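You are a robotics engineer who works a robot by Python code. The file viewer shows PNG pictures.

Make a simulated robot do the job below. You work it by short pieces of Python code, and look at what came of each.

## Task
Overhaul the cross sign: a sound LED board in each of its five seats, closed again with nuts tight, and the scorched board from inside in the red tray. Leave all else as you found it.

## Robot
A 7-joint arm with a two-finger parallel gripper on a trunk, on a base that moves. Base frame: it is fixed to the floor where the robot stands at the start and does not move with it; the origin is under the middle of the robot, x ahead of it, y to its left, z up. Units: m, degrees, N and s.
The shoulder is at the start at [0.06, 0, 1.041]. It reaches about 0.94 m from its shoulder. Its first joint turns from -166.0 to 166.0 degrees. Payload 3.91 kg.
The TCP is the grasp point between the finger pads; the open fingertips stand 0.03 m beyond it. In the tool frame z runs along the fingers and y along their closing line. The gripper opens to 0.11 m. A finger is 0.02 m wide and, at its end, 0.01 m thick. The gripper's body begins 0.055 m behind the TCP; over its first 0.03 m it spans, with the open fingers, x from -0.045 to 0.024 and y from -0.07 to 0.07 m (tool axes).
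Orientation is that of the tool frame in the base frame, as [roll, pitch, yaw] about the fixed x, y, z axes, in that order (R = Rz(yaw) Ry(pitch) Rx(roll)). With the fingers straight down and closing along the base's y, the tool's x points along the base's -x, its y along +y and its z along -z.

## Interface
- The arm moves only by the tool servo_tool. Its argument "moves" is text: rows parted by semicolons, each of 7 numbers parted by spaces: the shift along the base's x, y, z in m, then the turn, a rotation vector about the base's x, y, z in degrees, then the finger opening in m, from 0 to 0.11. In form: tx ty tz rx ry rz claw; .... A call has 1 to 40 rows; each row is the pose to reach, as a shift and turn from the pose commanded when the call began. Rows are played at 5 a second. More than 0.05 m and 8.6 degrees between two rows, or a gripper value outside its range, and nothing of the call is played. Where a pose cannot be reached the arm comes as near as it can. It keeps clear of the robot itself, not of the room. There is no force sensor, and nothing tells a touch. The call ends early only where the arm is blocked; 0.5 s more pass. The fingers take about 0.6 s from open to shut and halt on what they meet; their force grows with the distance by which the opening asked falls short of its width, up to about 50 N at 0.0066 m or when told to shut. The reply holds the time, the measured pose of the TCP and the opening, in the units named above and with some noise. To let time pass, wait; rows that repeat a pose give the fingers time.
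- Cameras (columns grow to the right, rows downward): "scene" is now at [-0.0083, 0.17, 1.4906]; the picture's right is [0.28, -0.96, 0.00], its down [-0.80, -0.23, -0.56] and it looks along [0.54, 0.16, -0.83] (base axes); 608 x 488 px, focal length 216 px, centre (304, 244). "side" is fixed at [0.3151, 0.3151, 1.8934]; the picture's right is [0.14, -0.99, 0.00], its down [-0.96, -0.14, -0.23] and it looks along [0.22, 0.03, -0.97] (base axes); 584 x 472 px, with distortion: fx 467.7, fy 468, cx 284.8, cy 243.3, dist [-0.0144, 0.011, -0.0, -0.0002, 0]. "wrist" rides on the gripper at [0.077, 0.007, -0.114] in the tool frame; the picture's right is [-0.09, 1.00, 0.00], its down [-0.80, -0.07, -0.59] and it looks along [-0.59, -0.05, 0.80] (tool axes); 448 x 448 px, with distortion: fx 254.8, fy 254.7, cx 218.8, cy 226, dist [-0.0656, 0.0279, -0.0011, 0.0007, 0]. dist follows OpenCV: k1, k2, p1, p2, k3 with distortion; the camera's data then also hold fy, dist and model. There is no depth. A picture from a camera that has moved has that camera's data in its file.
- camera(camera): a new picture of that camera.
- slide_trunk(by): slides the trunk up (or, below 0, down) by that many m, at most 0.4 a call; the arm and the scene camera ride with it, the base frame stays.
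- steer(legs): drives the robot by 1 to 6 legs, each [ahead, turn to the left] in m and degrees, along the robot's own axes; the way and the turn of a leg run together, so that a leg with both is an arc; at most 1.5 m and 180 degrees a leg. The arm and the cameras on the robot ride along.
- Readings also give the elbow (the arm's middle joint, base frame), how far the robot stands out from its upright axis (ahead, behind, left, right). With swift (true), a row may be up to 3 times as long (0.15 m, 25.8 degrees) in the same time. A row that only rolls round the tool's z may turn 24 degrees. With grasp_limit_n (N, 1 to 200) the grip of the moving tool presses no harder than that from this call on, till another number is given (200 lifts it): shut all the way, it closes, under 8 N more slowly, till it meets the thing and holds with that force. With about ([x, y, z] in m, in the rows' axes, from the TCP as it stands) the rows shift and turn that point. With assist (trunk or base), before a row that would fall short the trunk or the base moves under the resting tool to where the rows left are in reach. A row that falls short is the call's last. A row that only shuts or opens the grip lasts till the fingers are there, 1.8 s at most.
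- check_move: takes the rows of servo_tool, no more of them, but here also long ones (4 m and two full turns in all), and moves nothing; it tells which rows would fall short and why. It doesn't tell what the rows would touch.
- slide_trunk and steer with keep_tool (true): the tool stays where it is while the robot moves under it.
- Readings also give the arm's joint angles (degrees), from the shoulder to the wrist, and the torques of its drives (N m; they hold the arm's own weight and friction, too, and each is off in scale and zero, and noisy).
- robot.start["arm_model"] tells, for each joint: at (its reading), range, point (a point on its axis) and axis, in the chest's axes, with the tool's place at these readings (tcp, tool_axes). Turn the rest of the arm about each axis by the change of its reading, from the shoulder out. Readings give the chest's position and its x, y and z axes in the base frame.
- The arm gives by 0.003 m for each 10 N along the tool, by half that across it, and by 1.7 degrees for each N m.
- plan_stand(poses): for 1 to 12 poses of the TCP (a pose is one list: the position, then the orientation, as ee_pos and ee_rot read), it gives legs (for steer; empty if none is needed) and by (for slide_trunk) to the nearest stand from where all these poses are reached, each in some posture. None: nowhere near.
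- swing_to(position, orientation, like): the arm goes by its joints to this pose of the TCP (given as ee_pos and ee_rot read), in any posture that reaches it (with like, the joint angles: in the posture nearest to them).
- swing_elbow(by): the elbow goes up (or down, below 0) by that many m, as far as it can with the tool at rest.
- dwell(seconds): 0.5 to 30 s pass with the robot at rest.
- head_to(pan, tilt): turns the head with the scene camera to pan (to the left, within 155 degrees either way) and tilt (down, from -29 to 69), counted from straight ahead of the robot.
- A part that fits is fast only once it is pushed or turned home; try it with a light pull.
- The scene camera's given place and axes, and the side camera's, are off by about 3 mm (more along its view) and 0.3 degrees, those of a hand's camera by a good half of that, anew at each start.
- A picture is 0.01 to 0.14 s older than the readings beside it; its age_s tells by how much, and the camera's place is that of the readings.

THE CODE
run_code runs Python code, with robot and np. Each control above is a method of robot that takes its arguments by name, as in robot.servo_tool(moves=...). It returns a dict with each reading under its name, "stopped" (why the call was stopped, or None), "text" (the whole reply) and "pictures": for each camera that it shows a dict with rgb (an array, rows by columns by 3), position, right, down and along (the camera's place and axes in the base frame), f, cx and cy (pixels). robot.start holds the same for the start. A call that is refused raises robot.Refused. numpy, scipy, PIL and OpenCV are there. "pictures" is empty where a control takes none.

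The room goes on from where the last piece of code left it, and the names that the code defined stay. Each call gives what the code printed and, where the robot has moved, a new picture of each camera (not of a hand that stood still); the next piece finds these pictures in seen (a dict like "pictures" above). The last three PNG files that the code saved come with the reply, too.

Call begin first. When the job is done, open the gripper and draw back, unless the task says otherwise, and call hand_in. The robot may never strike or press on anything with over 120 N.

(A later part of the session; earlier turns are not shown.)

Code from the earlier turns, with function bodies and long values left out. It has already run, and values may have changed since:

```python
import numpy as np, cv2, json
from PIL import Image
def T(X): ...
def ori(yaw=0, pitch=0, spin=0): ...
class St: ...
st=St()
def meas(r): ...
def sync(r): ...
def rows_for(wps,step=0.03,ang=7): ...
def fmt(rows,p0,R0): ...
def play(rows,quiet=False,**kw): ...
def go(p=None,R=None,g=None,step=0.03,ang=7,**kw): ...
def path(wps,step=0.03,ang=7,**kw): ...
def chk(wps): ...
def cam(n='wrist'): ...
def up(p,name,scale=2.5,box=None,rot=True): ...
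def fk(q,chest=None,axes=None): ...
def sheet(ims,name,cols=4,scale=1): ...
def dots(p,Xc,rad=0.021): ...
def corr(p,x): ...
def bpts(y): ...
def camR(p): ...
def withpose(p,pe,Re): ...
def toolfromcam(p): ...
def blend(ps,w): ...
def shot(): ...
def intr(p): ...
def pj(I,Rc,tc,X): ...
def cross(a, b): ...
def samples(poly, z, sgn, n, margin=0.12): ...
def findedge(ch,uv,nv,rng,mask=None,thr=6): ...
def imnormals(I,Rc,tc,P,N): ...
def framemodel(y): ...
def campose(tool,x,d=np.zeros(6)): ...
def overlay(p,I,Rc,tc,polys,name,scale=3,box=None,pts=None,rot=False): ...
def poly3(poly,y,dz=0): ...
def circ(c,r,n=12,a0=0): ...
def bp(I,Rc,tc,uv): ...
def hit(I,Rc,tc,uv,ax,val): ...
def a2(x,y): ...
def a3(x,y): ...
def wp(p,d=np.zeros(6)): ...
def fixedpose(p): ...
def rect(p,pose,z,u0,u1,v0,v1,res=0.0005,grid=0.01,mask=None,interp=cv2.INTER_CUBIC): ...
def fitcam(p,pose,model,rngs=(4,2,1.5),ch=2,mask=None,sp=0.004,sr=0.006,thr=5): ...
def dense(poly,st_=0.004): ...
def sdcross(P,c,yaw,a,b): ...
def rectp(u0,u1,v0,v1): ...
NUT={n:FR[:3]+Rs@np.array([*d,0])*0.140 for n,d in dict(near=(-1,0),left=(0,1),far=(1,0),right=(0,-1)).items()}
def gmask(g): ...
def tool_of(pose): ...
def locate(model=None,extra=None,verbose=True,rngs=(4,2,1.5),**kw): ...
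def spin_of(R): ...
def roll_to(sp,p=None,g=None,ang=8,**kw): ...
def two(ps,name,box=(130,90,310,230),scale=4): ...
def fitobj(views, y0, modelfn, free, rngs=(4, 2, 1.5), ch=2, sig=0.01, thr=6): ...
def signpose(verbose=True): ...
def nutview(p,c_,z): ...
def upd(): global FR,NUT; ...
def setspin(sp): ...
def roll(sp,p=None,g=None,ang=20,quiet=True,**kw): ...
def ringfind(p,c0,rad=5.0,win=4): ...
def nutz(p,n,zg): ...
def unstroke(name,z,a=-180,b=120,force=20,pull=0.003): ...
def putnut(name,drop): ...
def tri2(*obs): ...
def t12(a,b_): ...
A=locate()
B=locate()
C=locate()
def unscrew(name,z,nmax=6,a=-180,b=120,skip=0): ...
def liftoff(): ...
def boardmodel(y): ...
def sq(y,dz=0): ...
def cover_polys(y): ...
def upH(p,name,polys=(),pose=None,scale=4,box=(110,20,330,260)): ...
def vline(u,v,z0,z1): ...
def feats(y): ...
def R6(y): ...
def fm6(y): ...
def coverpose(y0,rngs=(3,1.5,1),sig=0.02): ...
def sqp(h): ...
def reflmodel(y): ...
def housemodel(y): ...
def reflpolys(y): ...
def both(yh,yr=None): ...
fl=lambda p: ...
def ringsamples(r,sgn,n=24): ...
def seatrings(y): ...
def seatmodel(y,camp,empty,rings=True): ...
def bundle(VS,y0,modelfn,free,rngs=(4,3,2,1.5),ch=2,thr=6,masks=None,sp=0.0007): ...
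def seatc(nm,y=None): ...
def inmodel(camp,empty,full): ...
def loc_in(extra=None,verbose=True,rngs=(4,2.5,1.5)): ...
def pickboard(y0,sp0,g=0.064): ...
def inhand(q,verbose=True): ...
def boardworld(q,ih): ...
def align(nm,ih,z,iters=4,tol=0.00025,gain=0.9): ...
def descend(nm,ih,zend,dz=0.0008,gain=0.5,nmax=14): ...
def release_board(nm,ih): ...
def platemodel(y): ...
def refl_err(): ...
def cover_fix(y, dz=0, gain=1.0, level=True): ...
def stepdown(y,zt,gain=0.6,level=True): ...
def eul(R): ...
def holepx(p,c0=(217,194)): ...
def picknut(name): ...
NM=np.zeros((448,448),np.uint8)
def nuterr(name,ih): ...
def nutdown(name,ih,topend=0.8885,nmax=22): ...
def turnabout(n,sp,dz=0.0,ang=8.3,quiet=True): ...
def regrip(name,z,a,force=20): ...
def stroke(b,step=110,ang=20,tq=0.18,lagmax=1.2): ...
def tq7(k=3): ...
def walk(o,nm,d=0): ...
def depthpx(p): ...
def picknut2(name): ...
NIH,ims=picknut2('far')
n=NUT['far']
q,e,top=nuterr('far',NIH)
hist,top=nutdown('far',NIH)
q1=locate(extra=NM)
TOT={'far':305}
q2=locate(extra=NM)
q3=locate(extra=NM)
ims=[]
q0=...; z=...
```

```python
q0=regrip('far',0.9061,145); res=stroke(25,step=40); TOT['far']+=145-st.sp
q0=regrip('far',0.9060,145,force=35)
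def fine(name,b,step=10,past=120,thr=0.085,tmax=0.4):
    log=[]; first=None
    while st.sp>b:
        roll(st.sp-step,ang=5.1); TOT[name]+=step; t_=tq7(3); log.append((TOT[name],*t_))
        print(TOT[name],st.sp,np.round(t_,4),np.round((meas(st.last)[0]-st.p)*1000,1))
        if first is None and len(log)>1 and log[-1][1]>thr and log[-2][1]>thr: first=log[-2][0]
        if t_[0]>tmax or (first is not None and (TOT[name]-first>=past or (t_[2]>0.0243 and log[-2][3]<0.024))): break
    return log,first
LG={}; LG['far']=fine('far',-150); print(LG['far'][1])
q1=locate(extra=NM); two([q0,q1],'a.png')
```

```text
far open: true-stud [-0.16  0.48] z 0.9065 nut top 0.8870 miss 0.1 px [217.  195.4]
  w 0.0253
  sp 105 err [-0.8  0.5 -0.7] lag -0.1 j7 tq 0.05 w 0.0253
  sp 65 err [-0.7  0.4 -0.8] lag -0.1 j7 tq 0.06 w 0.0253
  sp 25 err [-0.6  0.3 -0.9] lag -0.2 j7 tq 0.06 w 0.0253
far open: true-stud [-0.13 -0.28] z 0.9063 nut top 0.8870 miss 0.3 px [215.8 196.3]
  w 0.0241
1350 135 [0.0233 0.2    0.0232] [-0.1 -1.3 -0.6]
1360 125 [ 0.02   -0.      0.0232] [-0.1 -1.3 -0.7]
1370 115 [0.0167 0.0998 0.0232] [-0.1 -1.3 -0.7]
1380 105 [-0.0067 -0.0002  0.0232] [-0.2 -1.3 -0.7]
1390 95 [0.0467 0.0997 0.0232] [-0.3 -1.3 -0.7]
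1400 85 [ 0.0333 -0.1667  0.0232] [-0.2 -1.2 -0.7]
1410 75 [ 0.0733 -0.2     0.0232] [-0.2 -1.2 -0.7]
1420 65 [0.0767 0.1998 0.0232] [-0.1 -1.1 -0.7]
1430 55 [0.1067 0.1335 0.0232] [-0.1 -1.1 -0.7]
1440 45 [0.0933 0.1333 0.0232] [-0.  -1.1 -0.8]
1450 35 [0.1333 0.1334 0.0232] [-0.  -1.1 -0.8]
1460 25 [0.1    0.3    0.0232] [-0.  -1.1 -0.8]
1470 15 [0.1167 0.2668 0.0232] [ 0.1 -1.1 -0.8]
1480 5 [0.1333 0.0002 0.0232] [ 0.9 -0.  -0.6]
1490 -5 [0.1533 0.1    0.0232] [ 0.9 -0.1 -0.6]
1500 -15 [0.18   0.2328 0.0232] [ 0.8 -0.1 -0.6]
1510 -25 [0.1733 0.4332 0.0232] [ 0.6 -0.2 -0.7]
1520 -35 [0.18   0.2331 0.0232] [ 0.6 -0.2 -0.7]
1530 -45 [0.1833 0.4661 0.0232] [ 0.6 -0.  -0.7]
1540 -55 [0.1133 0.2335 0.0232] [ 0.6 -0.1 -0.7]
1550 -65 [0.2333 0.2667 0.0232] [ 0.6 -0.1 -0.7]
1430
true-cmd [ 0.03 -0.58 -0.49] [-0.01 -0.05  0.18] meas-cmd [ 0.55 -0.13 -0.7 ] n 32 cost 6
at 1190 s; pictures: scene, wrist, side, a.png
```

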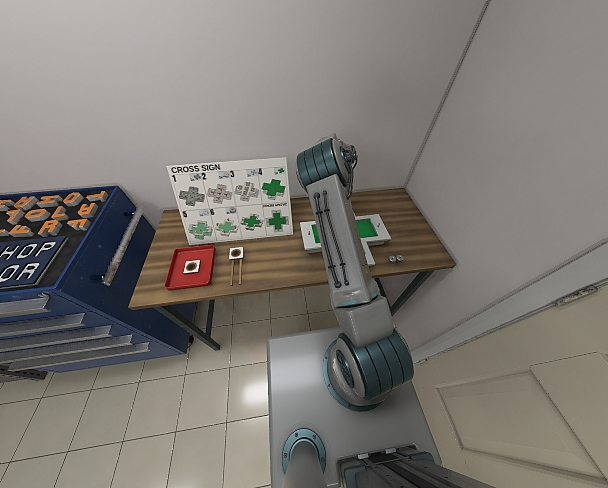

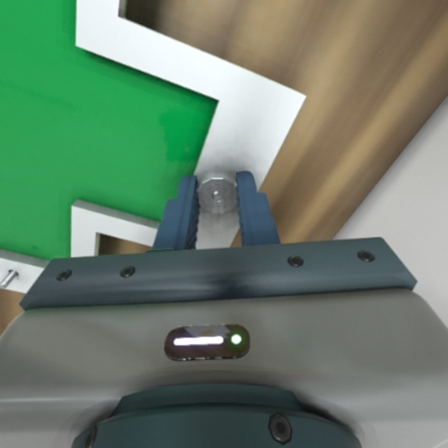

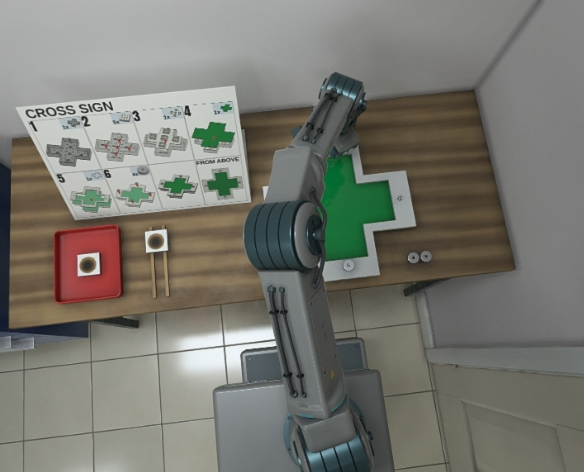

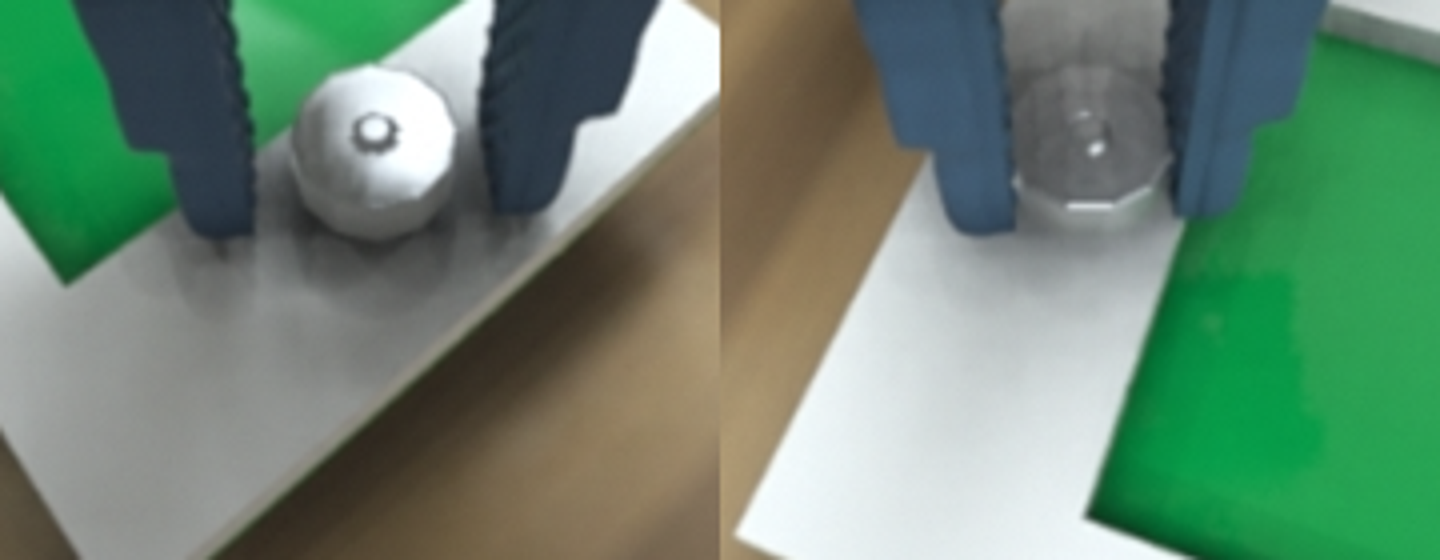

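```python
def sliptest(name,s0,z=0.9057,deg=21):
    n=NUT[name]; go(g=0.036,quiet=True); roll(s0,ang=15); go((n[0],n[1],z),quiet=True); a=locate(verbose=False)
    go(g=0,grasp_limit_n=20,quiet=True); b=shot(); print('w',st.last['gripper_width'],'depth px',depthpx(a),depthpx(b))
    for i in range(deg//3):
        r=roll(st.sp-3); print(st.sp,'lag %.1f'%(((spin_of(meas(r)[1])-st.sp)+180)%360-180),r['joint torques'][6],r['gripper_width'])
    c=shot(); return [a,b,c]
ims=sliptest('far',-95)
sheet([np.array(Image.fromarray(p['rgb']).crop((180,160,254,222)).rotate(180)) for p in [A,B,C]+ims],'a.png',3,7)
```

```text
w 0.0248 depth px (np.float64(38.2), np.float64(28.4), np.float64(43.5), np.float64(15.1)) (np.float64(39.2), np.float64(28.1), np.float64(43.0), np.float64(14.9))
-98 lag 0.1 0.01 0.0244
-101 lag -0.1 -0.07 0.024
-104 lag 0.0 -0.02 0.0235
-107 lag 0.2 0.16 0.0236
-110 lag 0.7 0.31 0.0234
-113 lag 0.1 0.16 0.0237
-116 lag 0.7 0.32 0.024
at 1199 s; pictures: scene, wrist, side, a.png
```

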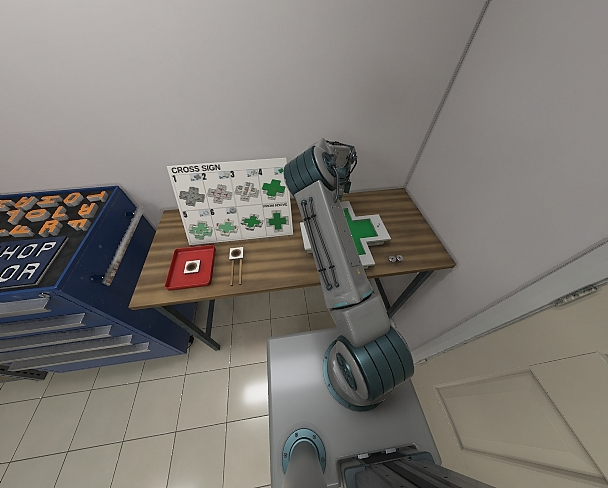

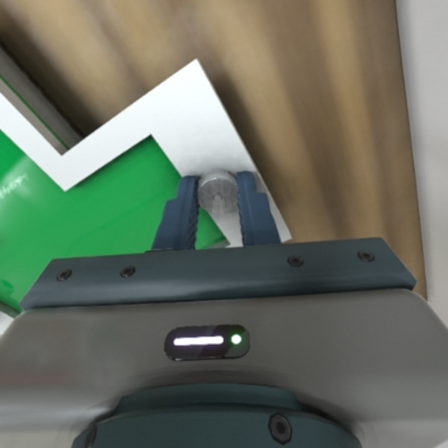

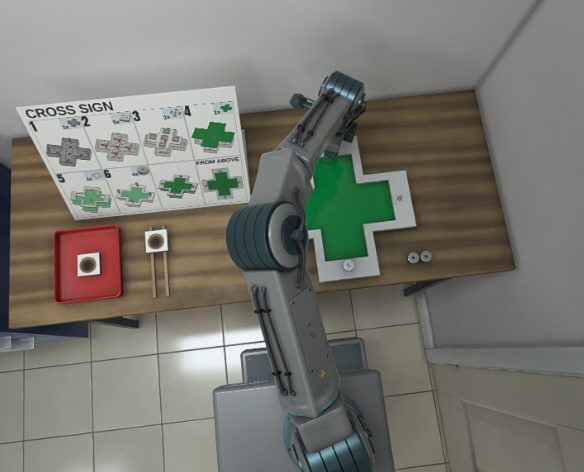

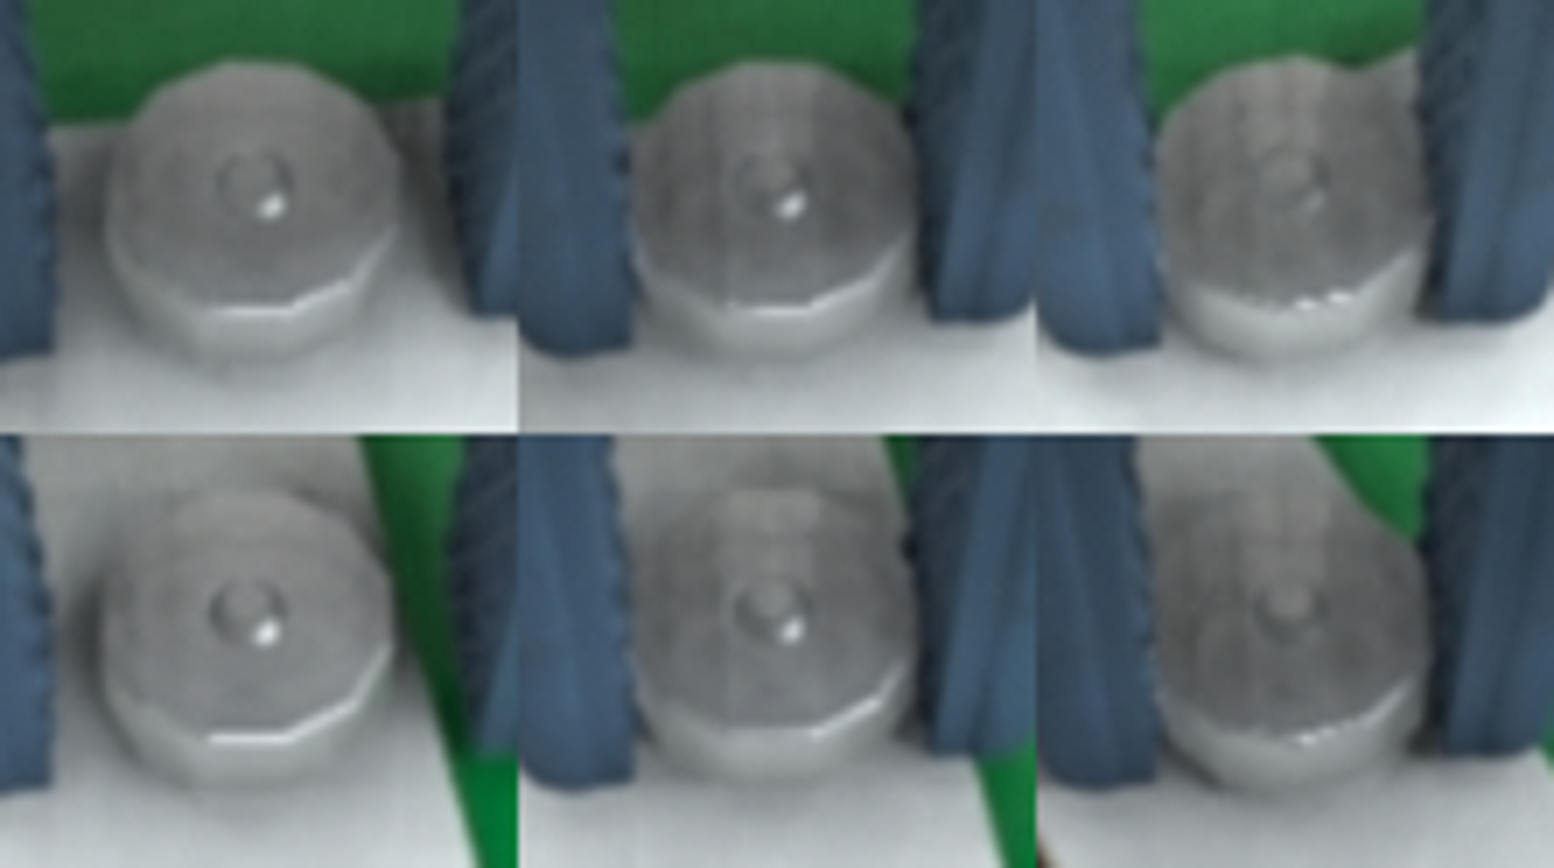

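```python
def nip(deg=25,force=35):
    go(g=0,grasp_limit_n=force,quiet=True)
    for i in range(int(deg//5)):
        r=roll(st.sp-5); print(st.sp,'lag %.1f'%(((spin_of(meas(r)[1])-st.sp)+180)%360-180),r['joint torques'][6],r['gripper_width'])
        if r['joint torques'][6]>0.5: break
def depthcheck(name,z=0.9057):
    # look at the nut with a flat facing the camera, near spin -90
    n=NUT[name]; go(g=0.036,quiet=True); s=st.sp+30*round((-92-st.sp)/30); roll(s,ang=15); go((n[0],n[1],z),quiet=True); a=locate(verbose=False); print('spin',s,'depth px',depthpx(a)); return a
b=shot(); nip(25); c=shot(); a=depthcheck('far')
sheet([np.array(Image.fromarray(p['rgb']).crop((180,160,254,222)).rotate(180)) for p in [b,c,a]],'a.png',3,7)
go((n[0],n[1],0.955),step=0.02,quiet=True); upd()
```

```text
-121 lag 0.7 0.36 0.0244
-126 lag 0.5 0.3 0.0246
-131 lag 0.4 0.24 0.0251
-136 lag 0.3 0.16 0.0252
-141 lag 0.4 0.07 0.0247
spin -81 depth px (np.float64(39.1), np.float64(29.8), np.float64(44.9), np.float64(15.1))
sign moved (mm, mm, deg) [-0.68 -0.67] 0.26 91 37
at 1207 s; pictures: scene, wrist, side, a.png
```

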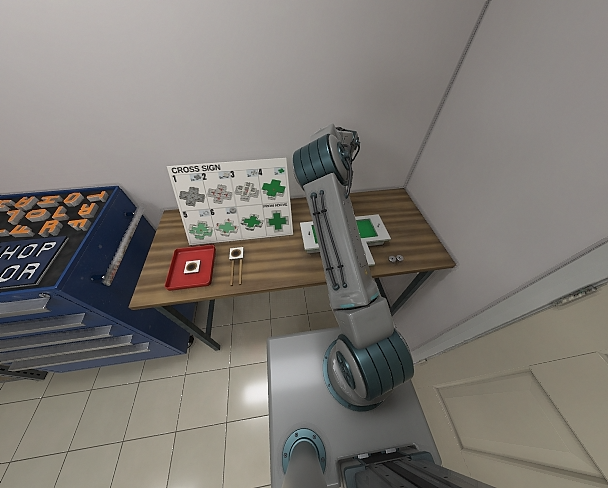

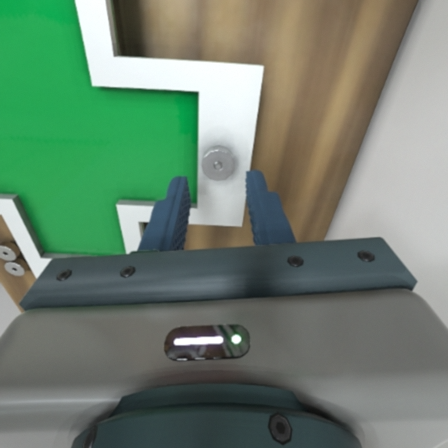

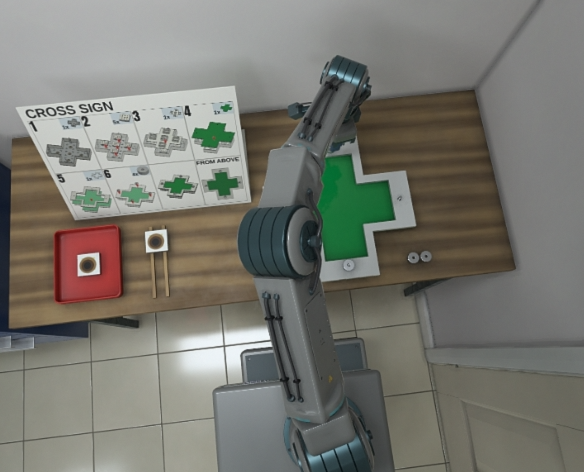

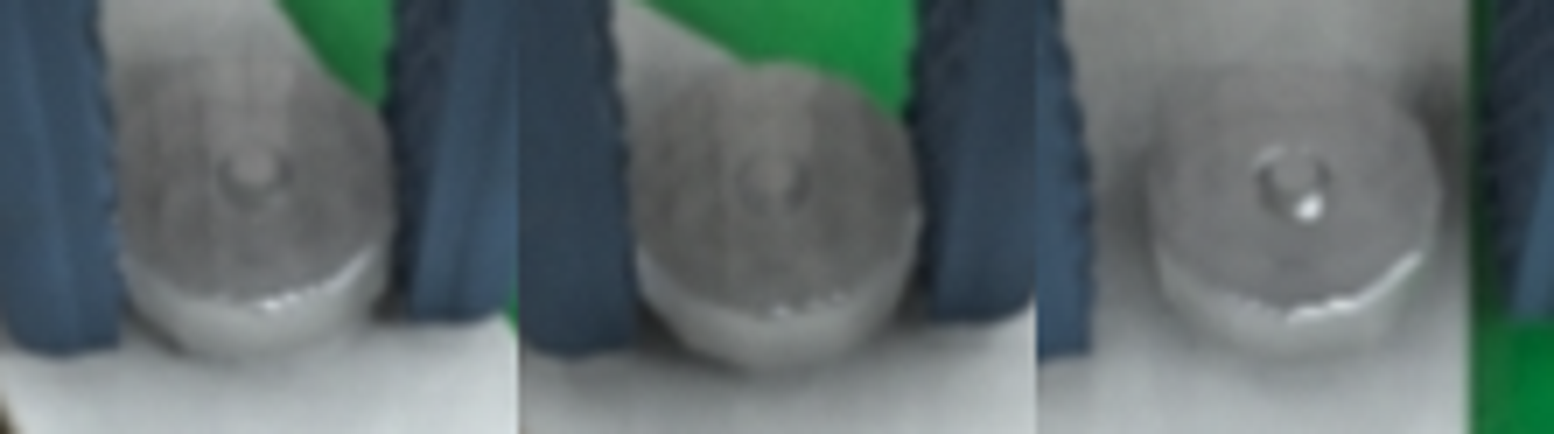

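```python
n=NUT['near']; roll(-60,(n[0],n[1],0.955)); go((n[0],n[1],0.925),quiet=True); go((n[0],n[1],0.9057),step=0.008)
ims=sliptest('near',-90,deg=24)
sheet([np.array(Image.fromarray(p['rgb']).crop((180,160,254,222)).rotate(180)) for p in ims],'a.png',3,7)
```

```text
t1211 at [0.5513 0.0609 0.9052] err [-1.2 -0.3 -0.5] [ 0.2  0.  -0.2] g 0.0358 q [-19.3, 23.3, -40.5, 134.6, 30.2, 31.0, 14.6] tq [-0.19, -12.23, -2.16, -4.05, 0.08, -0.03, -0.04]
w 0.0248 depth px (np.float64(37.4), np.float64(30.2), np.float64(45.5), np.float64(15.3)) (np.float64(39.1), np.float64(30.1), np.float64(45.6), np.float64(15.5))
-93 lag 0.4 0.2 0.025
-96 lag 0.2 0.03 0.0252
-99 lag 0.2 0.12 0.0252
-102 lag 0.2 0.12 0.0249
-105 lag 0.3 0.1 0.025
-108 lag 0.3 0.08 0.0249
-111 lag -0.1 0.0 0.0243
-114 lag 0.3 0.0 0.0242
at 1219 s; pictures: scene, wrist, side, a.png
```

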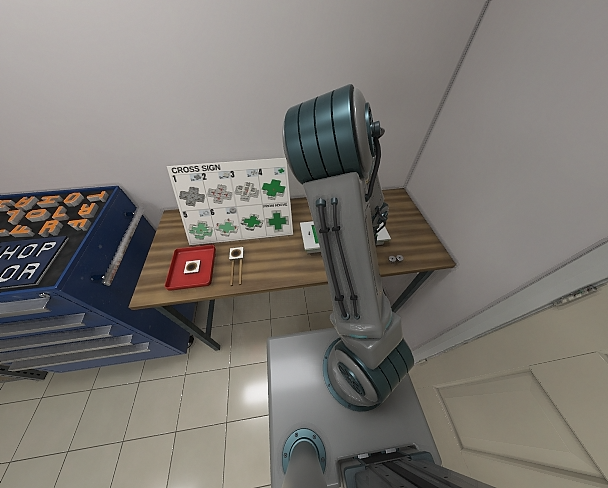

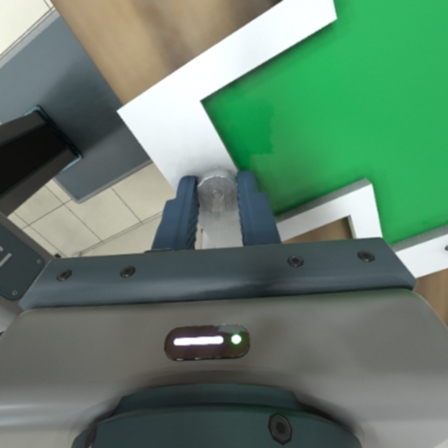

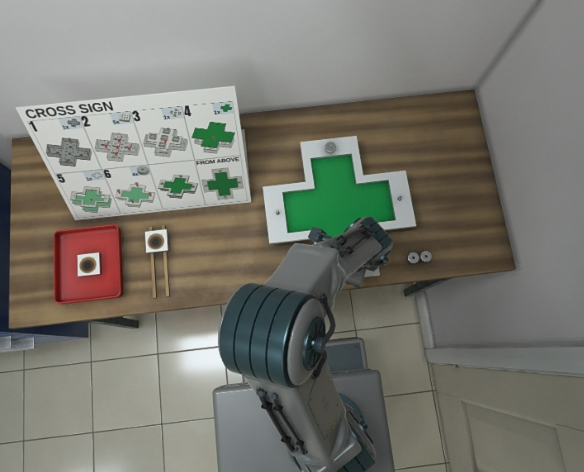

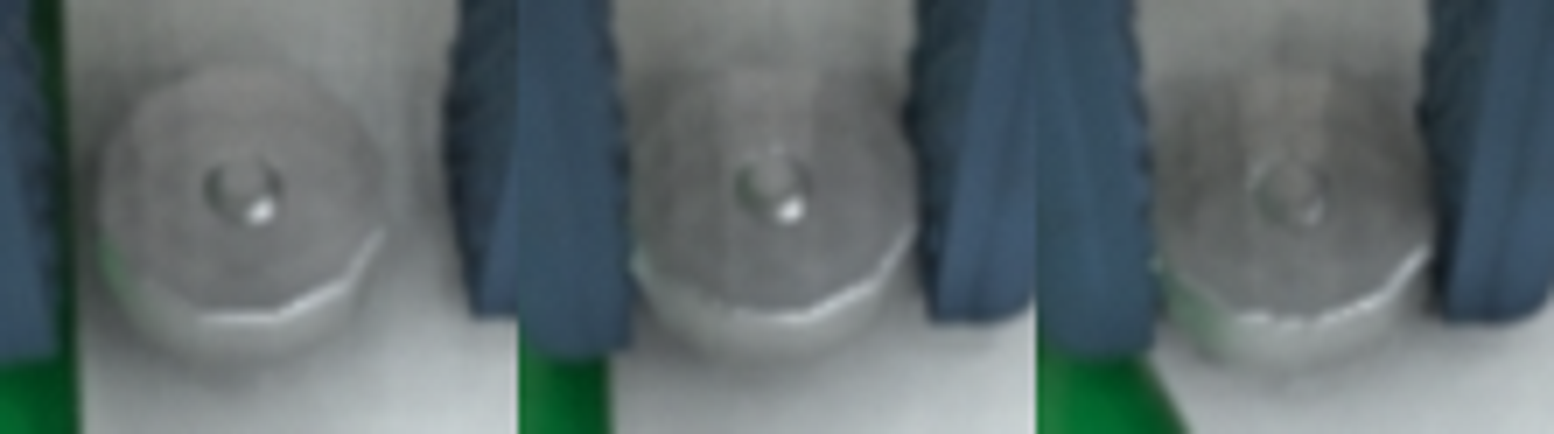

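```python
roll(-117); b=shot(); nip(25); c=shot()
sheet([np.array(Image.fromarray(p['rgb']).crop((180,160,254,222)).rotate(180)) for p in [b,c]],'a.png',3,7)
```

```text
-122 lag 0.6 0.39 0.0232
-127 lag 0.9 0.44 0.0239
-132 lag 0.7 0.39 0.0241
-137 lag 0.2 0.28 0.0247
-142 lag 0.5 0.25 0.0248
at 1223 s; pictures: scene, wrist, side, a.png
```

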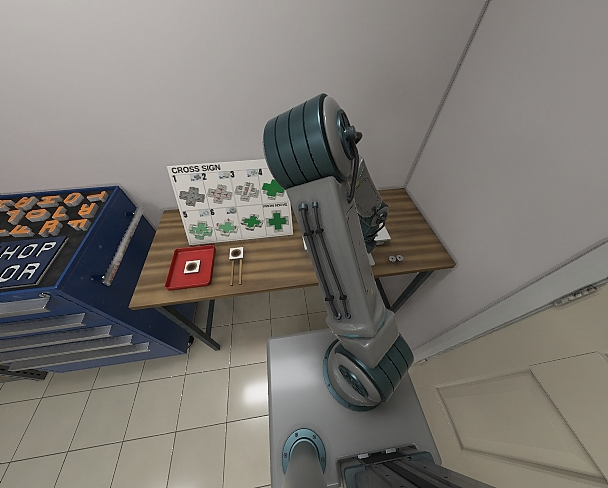

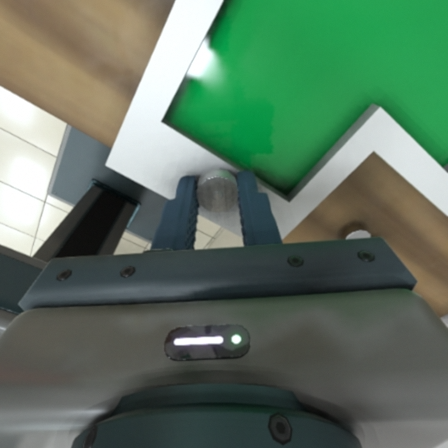

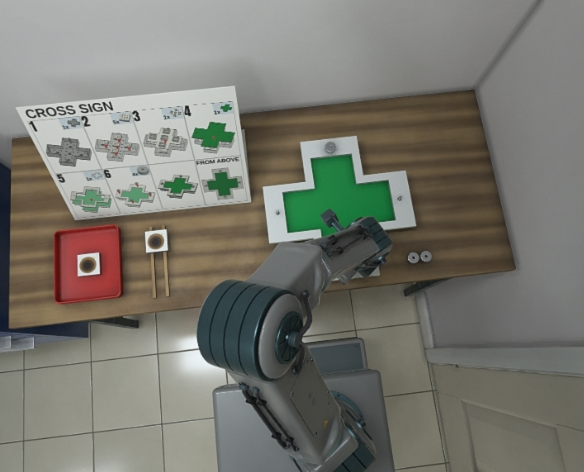

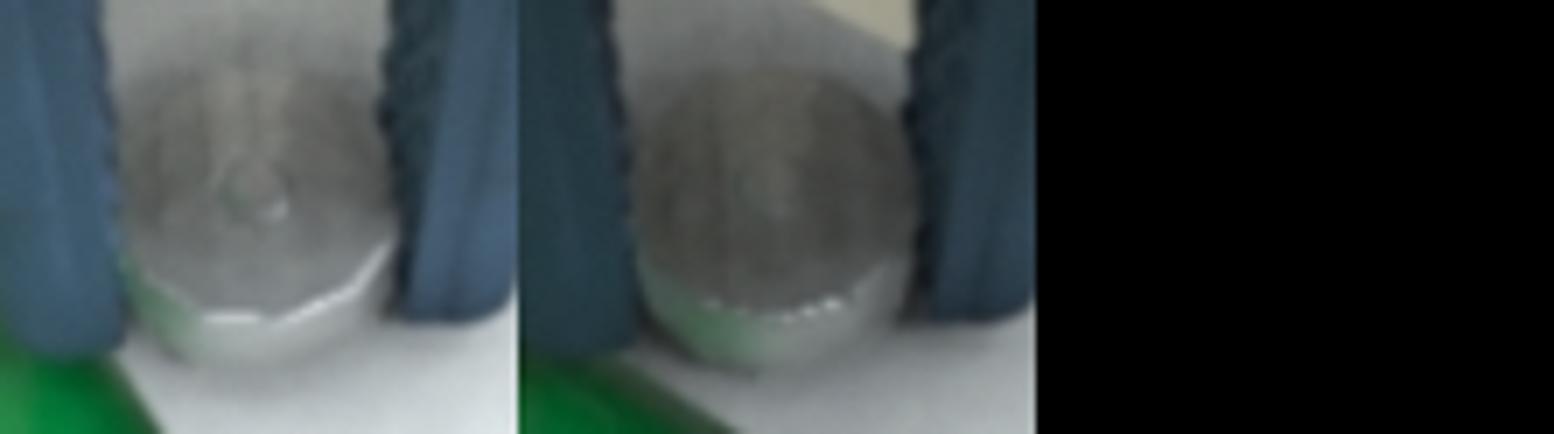

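```python
go(g=0.036,quiet=True); go((n[0],n[1],0.955),step=0.02,quiet=True); roll(0,ang=23)
NIH,ims=picknut2('left')
upd(); n=NUT['left']; print(n)
roll(120,(n[0],n[1],0.955)); go((n[0],n[1],0.935),quiet=True)
q,e,top=nuterr('left',NIH); go(st.p-[0.7*e[0],0.7*e[1],0.008],quiet=True); q,e,top=nuterr('left',NIH)
two([ims[1],ims[2],q],'a.png',(150,120,290,230),3.5)
```

```text
true-cmd [0.91 0.21 0.68] [ 0.02 -0.08 -0.03] meas-cmd [-0.16 -0.51  1.  ] n 8 cost 1
t1233 at [ 0.5602 -0.0969  0.8529] err [-1.   1.6  0.4] [-0.  -0.1  0. ] g 0.0357 q [26.3, 33.8, -12.5, 120.5, 15.4, 27.1, -140.7] tq [0.27, -16.19, -0.81, -4.31, 0.08, -0.12, 0.01]
 open: hole [216.6 193. ] 102 offset [-0.07 -1.25  0.  ]
 open: hole [216.4 194.9] 125 offset [ 0.19 -0.03  0.  ]
t1234 at [ 0.5613 -0.0983  0.8527] err [0.1 1.2 0.2] [-0.  -0.1  0. ] g 0.0248 q [26.5, 33.9, -12.4, 120.4, 15.4, 27.2, -140.8] tq [-0.17, -16.85, -1.14, -4.25, 0.02, -0.04, 0.01]
true-cmd [-0.14  0.56  0.17] [-0.01 -0.05  0.01] meas-cmd [0.09 1.18 0.2 ] n 2 cost 0
hole px [217.1546 195.5921] 145.0759740563999 in hand [  0.4691   0.259  -20.8208] w 0.0248
sign moved (mm, mm, deg) [-0.77 -0.74] 0.25 156 41
[0.6914 0.2022 0.8725]
 cmd z 0.9350 nut-stud [-0.23 -1.67] top z 0.9154 lag 1.2 meas 1.0 hole [217.6 195.9] [-17.38, -0.57, -5.65]
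 cmd z 0.9270 nut-stud [0.06 0.84] top z 0.9072 lag 1.1 meas 1.0 hole [217.7 195.9] [-17.76, -0.54, -5.51]
at 1241 s; pictures: scene, wrist, side, a.png
```

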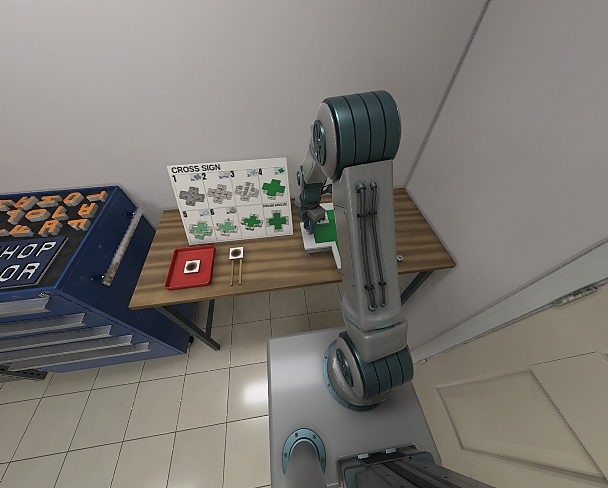

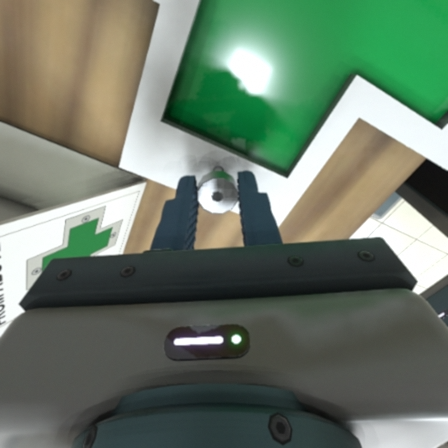

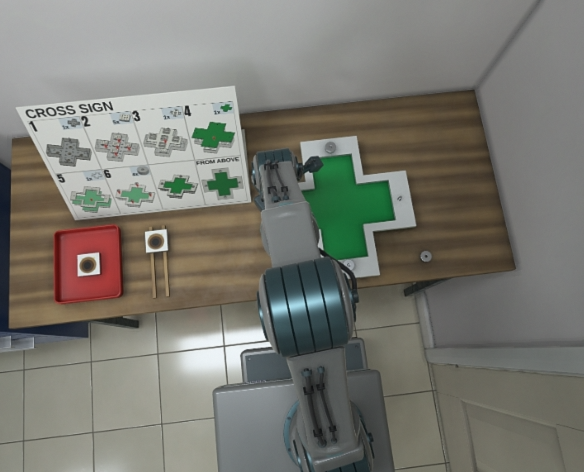

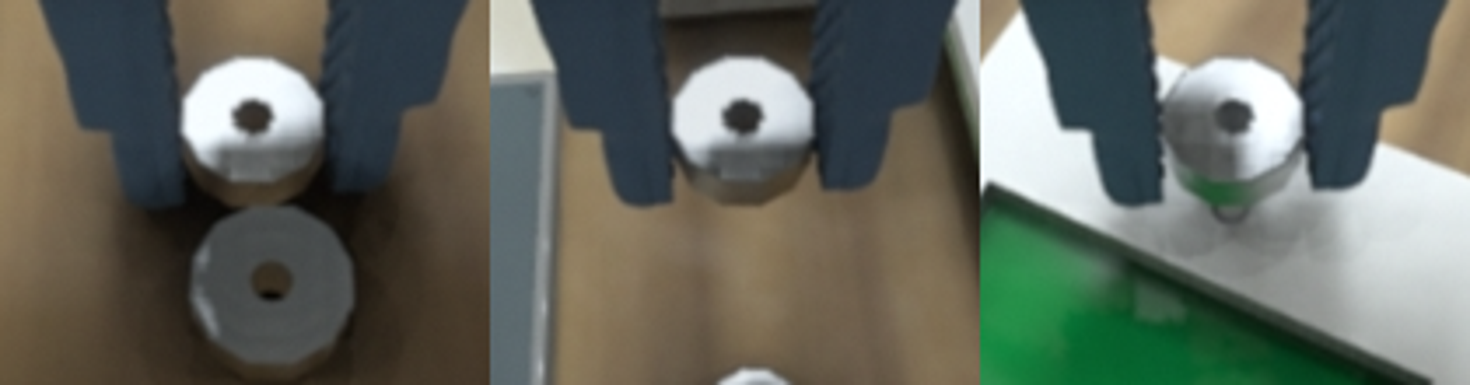

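```python
hist,top=nutdown('left',NIH)
two([hist[0],hist[len(hist)//2],hist[-1]],'a.png',(150,120,290,230),3.5)
```

```text
cmd z 0.9270 nut-stud [0.07 0.83] top z 0.9072 lag 1.1 meas 1.0 hole [217.7 195.9] [-17.76, -0.54, -5.51]
 cmd z 0.9255 nut-stud [ 0.01 -0.16] top z 0.9054 lag 0.7 meas 0.4 hole [217.7 195.9] [-17.37, -0.46, -5.53]
 cmd z 0.9240 nut-stud [-0.1   0.22] top z 0.9039 lag 0.8 meas 1.2 hole [217.6 195.9] [-17.38, -0.44, -5.55]
 cmd z 0.9225 nut-stud [-0.06 -0.61] top z 0.9023 lag 0.6 meas -0.0 hole [217.6 195.9] [-16.96, -0.39, -5.38]
 cmd z 0.9225 nut-stud [-0.12 -0.88] top z 0.9020 lag 0.3 meas -0.2 hole [217.6 195.9] [-17.43, -0.57, -5.64]
 cmd z 0.9225 nut-stud [-0.06 -0.12] top z 0.9018 lag 0.2 meas -0.7 hole [217.6 195.9] [-17.16, -0.54, -5.91]
 cmd z 0.9215 nut-stud [0.14 0.27] top z 0.9009 lag 0.2 meas -1.3 hole [217.6 195.9] [-17.32, -0.29, -5.49]
 cmd z 0.9205 nut-stud [0.21 0.29] top z 0.8996 lag -0.1 meas -1.8 hole [217.6 195.9] [-17.43, -0.21, -5.62]
 cmd z 0.9195 nut-stud [0.26 0.3 ] top z 0.8993 lag 0.6 meas -0.8 hole [217.6 195.9] [-17.58, -0.17, -4.92]
 cmd z 0.9185 nut-stud [-0.01  0.07] top z 0.8986 lag 0.9 meas -0.2 hole [217.6 195.9] [-16.76, 0.29, -4.54]
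 cmd z 0.9175 nut-stud [-0.06  0.09] top z 0.8979 lag 1.2 meas 0.7 hole [217.6 195.9] [-16.4, 0.32, -4.25]
 cmd z 0.9155 nut-stud [-0.04  0.05] top z 0.8955 lag 0.8 meas 0.2 hole [217.5 195.9] [-17.47, 0.08, -5.26]
 cmd z 0.9135 nut-stud [-0.06  0.07] top z 0.8945 lag 1.8 meas 1.2 hole [217.5 196. ] [-16.49, 0.2, -4.34]
 cmd z 0.9115 nut-stud [-0.03  0.11] top z 0.8925 lag 1.9 meas 1.8 hole [217.7 196.8] [-16.57, 0.56, -4.55]
 cmd z 0.9095 nut-stud [0.34 0.06] top z 0.8899 lag 1.2 meas 0.8 hole [217.8 196.1] [-16.23, 1.24, -3.47]
 cmd z 0.9093 nut-stud [0.33 0.07] top z 0.8899 lag 1.4 meas 1.0 hole [217.8 196.1] [-16.21, 1.25, -3.39]
at 1248 s; pictures: scene, wrist, side, a.png
```

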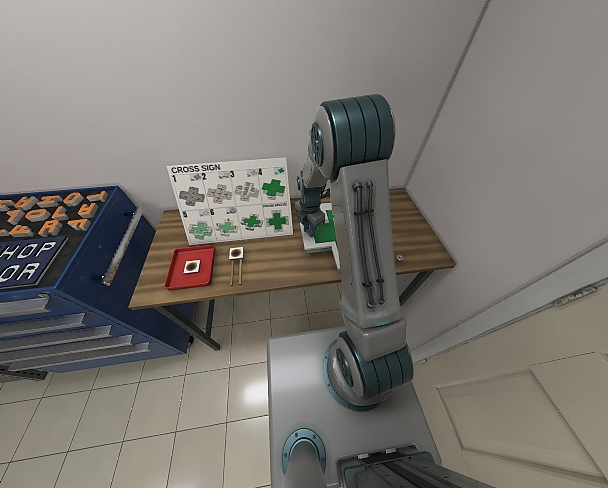

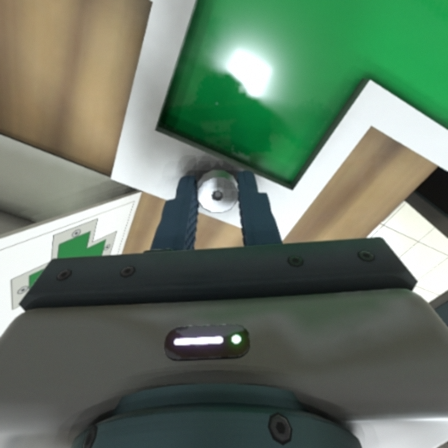

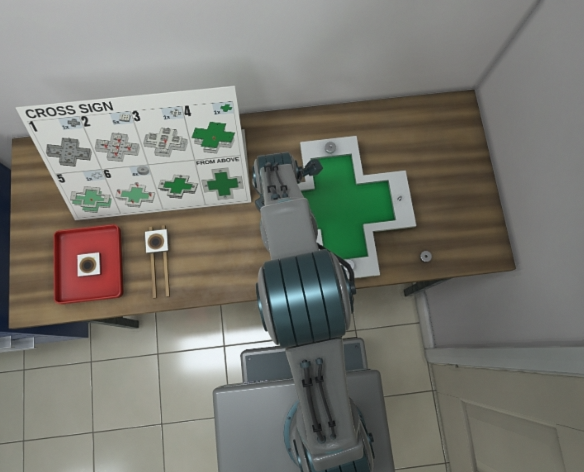

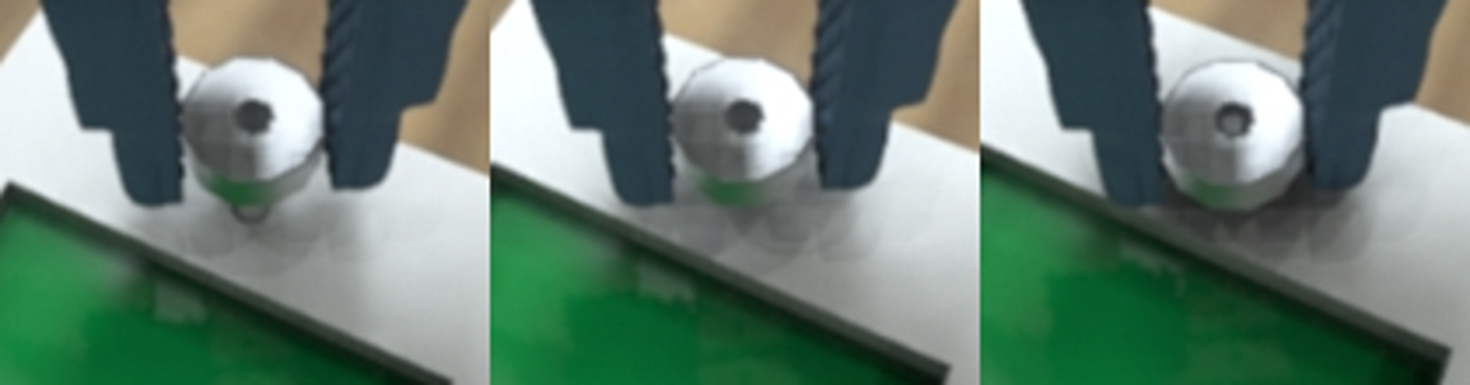

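```python
def firststroke(name,b):
    n=NUT[name]; s0=st.sp
    go(st.p-[0,0,0.0006]); q0=locate(extra=NM); print(nutz(q0,n,0.8895))
    turnabout(n,s0-90,dz=-0.0001,quiet=False); q1=locate(extra=NM); print(nutz(q1,n,0.889))
    go((n[0],n[1],st.p[2]),quiet=True)
    stroke(b); TOT[name]=s0-st.sp
    q2=locate(extra=NM); print(nutz(q2,n,0.8885))
    z=st.p[2]; go(st.p+[0,0,0.0035]); q3=locate(extra=NM); print(nutz(q3,n,0.8885)); go((n[0],n[1],z))
    two([q0,q1,q3],'a.png',(150,120,290,230),3.5)
firststroke('left',-180)
```

```text
t1249 at [0.6913 0.2027 0.9103] err [-0.1 -0.4  1.6] [-0.1 -0.3  0.1] g 0.0247 q [-9.8, 30.7, -5.5, 110.6, 4.2, 38.6, -118.4] tq [-1.48, -16.21, 1.32, -3.34, 0.48, 0.53, -0.02]
true-cmd [ 0.72 -1.04  1.96] [-0.13 -0.19 -0.07] meas-cmd [-0.06 -0.4   1.58] n 41 cost 9
(np.float64(0.8892999999999984), np.float64(0.8020075094541712), array([216.8612, 195.1674]), np.float64(9.566259206998168))
t1251 at [0.6913 0.2028 0.9098] err [-1.   0.6  1.2] [-0.1  0.1  0.1] g 0.0248 q [-27.2, 33.8, -28.0, 110.3, 23.2, 41.6, -44.7] tq [-0.29, -14.81, -2.69, -5.08, 0.14, -0.33, 0.0]
true-cmd [0.11 0.03 1.15] [-0.06  0.01  0.28] meas-cmd [-0.97  0.57  1.18] n 33 cost 32
(np.float64(0.8909999999999982), np.float64(0.29045012574904255), array([217.0071, 195.2857]), np.float64(6.451699938695327))
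  sp -80 err [-1.2 -0.1  0.9] lag 0.1 j7 tq 0.05 w 0.0248
  sp -180 err [-1.2 -0.2  0.6] lag 0.1 j7 tq 0.03 w 0.0248
true-cmd [0.12 0.08 0.94] [ 0.09 -0.2   0.16] meas-cmd [-1.22 -0.23  0.58] n 24 cost 9
(np.float64(0.8885999999999985), np.float64(0.10280263168475746), array([216.9781, 195.1287]), np.float64(5.779817352927809))
t1255 at [0.6902 0.202  0.9092] err [-1.2 -0.1 -2.9] [ 0.1 -0.1  0.1] g 0.0248 q [-54.1, 56.1, -70.5, 110.7, 61.8, 62.8, 136.0] tq [-1.19, -18.73, -9.15, -3.02, -0.4, 0.6, 0.05]
true-cmd [ 0.02  0.02 -2.39] [ 0.06 -0.15  0.03] meas-cmd [-1.2  -0.13 -2.92] n 24 cost 7
(np.float64(0.8889999999999985), np.float64(0.20429869023483574), array([216.9454, 195.1376]), np.float64(5.691438948973675))
t1255 at [0.6902 0.2019 0.9092] err [-1.2 -0.2  0.6] [ 0.2 -0.1  0.1] g 0.0248 q [-53.9, 56.2, -70.3, 110.6, 61.9, 62.8, 135.9] tq [0.96, -15.54, -7.71, -2.72, -0.47, -0.11, 0.02]
at 1255 s; pictures: scene, wrist, side, a.png
```

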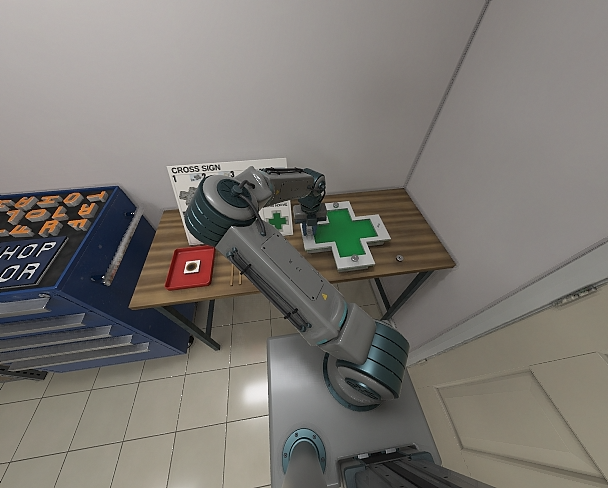

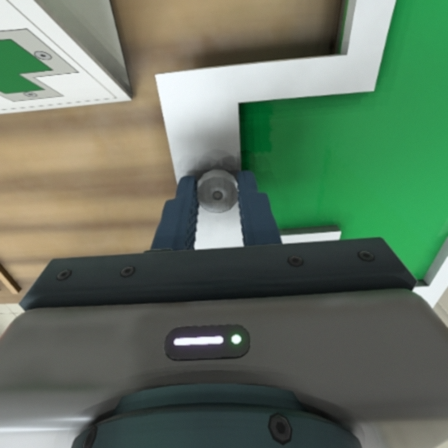

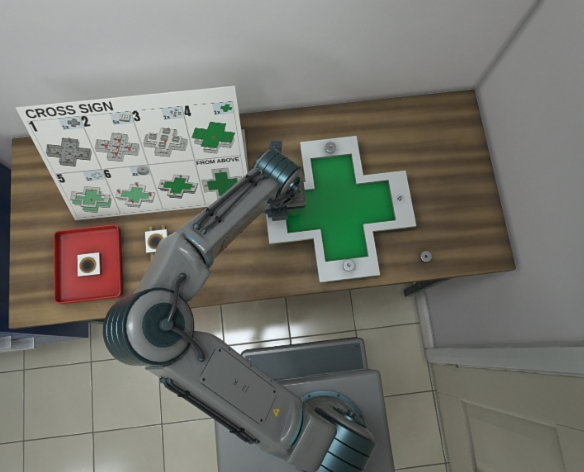

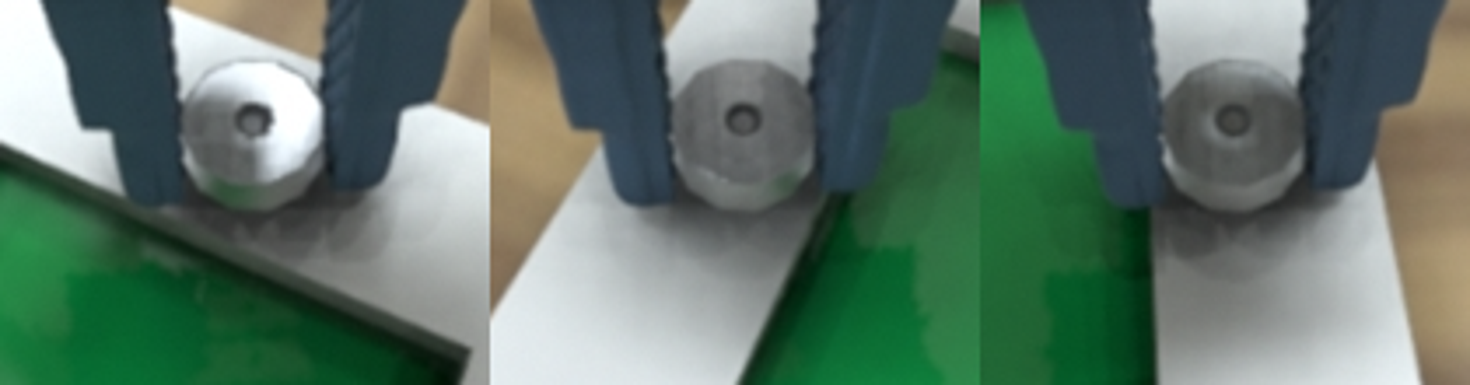

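```python
ims=[]
for z,b in ((0.9080,-180),(0.9073,-180),(0.9066,-180),(0.9061,-30)):
    q0=regrip('left',z,120); ims.append(q0)
    res=stroke(b); TOT['left']+=120-st.sp; print('  elbow',T(st.last['elbow']))
    if res: break
print(TOT)
two(ims[-3:],'a.png',(150,120,290,230),3.5)
```

```text
left open: true-stud [ 0.26 -0.12] z 0.9083 nut top 0.8885 miss 0.8 px [216.1 196.2]
  w 0.0251
  sp 10 err [-1.2  0.1  0.2] lag -0.0 j7 tq 0.03 w 0.0249
  sp -100 err [-0.9  0.6  0.1] lag -0.0 j7 tq 0.04 w 0.0233
  sp -180 err [ 0.8  0.5 -0.9] lag -0.1 j7 tq 0.04 w 0.0233
  elbow [0.4385 0.399  1.2545]
left open: true-stud [-0.12  0.05] z 0.9078 nut top 0.8879 miss 0.6 px [215.9 195.6]
  w 0.025
  sp 10 err [-0.3 -1.2 -0.4] lag -0.4 j7 tq -0.04 w 0.0249
  sp -100 err [-0.6 -1.3 -0.6] lag -0.3 j7 tq -0.06 w 0.0249
  sp -180 err [-0.8 -1.3 -0.7] lag 0.0 j7 tq -0.04 w 0.0249
  elbow [0.4379 0.3992 1.2551]
left open: true-stud [ 0.22 -0.37] z 0.9065 nut top 0.8873 miss 0.7 px [216. 197.]
  w 0.0249
  sp 10 err [ 0.2 -0.1 -1.9] lag -0.2 j7 tq -0.07 w 0.0248
  sp -100 err [-0.   0.1  0.2] lag -0.1 j7 tq -0.07 w 0.0235
  sp -180 err [-0.3  0.2  0.1] lag -0.1 j7 tq 0.05 w 0.0235
  elbow [0.4379 0.4033 1.2535]
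left open: true-stud [-0.13  0.06] z 0.9068 nut top 0.8866 miss 0.8 px [215.7 195.4]
  w 0.0251
  sp 10 err [-0.3  1.3  0.9] lag 0.0 j7 tq 0.05 w 0.025
  sp -30 err [-0.3  0.9  0.8] lag -0.1 j7 tq 0.07 w 0.025
  elbow [0.4397 0.2995 1.336 ]
{'far': 1550, 'left': 1350}
at 1296 s; pictures: scene, wrist, side, a.png
```

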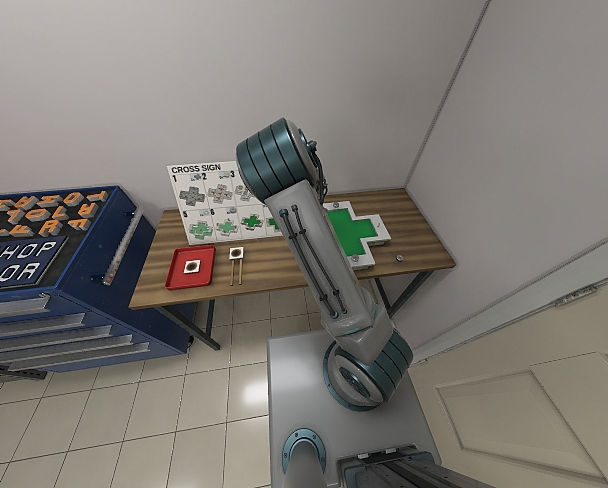

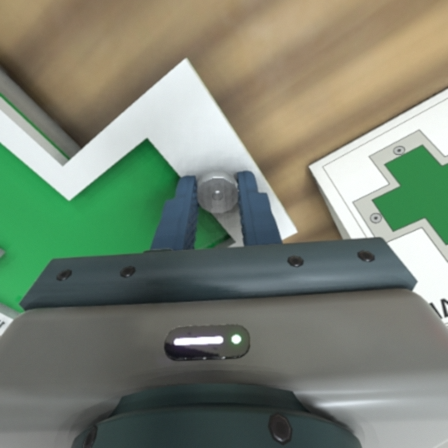

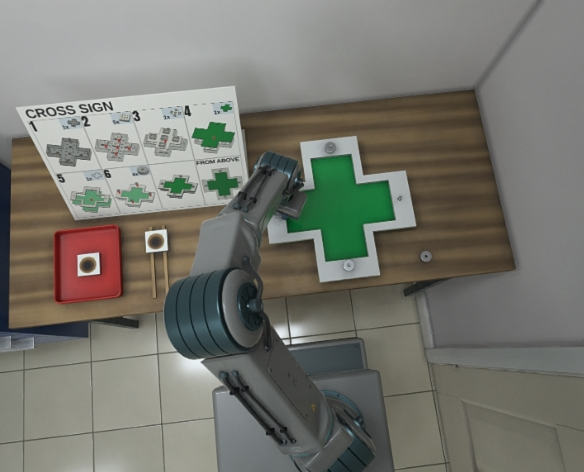

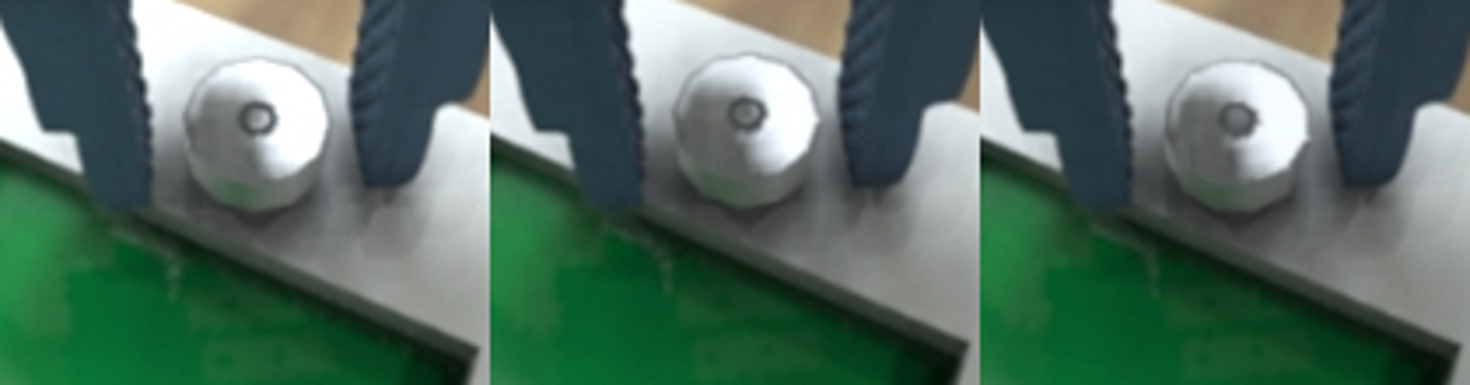

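```python
print(st.p,st.g,st.sp,TOT)
r=robot.dwell(seconds=0.5); pm,Rm=meas(r); print(r['time'],pm,spin_of(Rm),r['gripper_width'])
q=locate(extra=NM); two([q],'a.png')
```

```text
[0.6914 0.2022 0.9061] 0 -30 {'far': 1550, 'left': 1350}
1296.5 [0.691  0.2032 0.907 ] -30.100000000000005 0.025
true-cmd [ 0.59 -1.51 -1.39] [ 0.09 -0.01 -0.  ] meas-cmd [-0.31  0.87  0.8 ] n 27 cost 15
at 1297 s; pictures: scene, wrist, side, a.png
```

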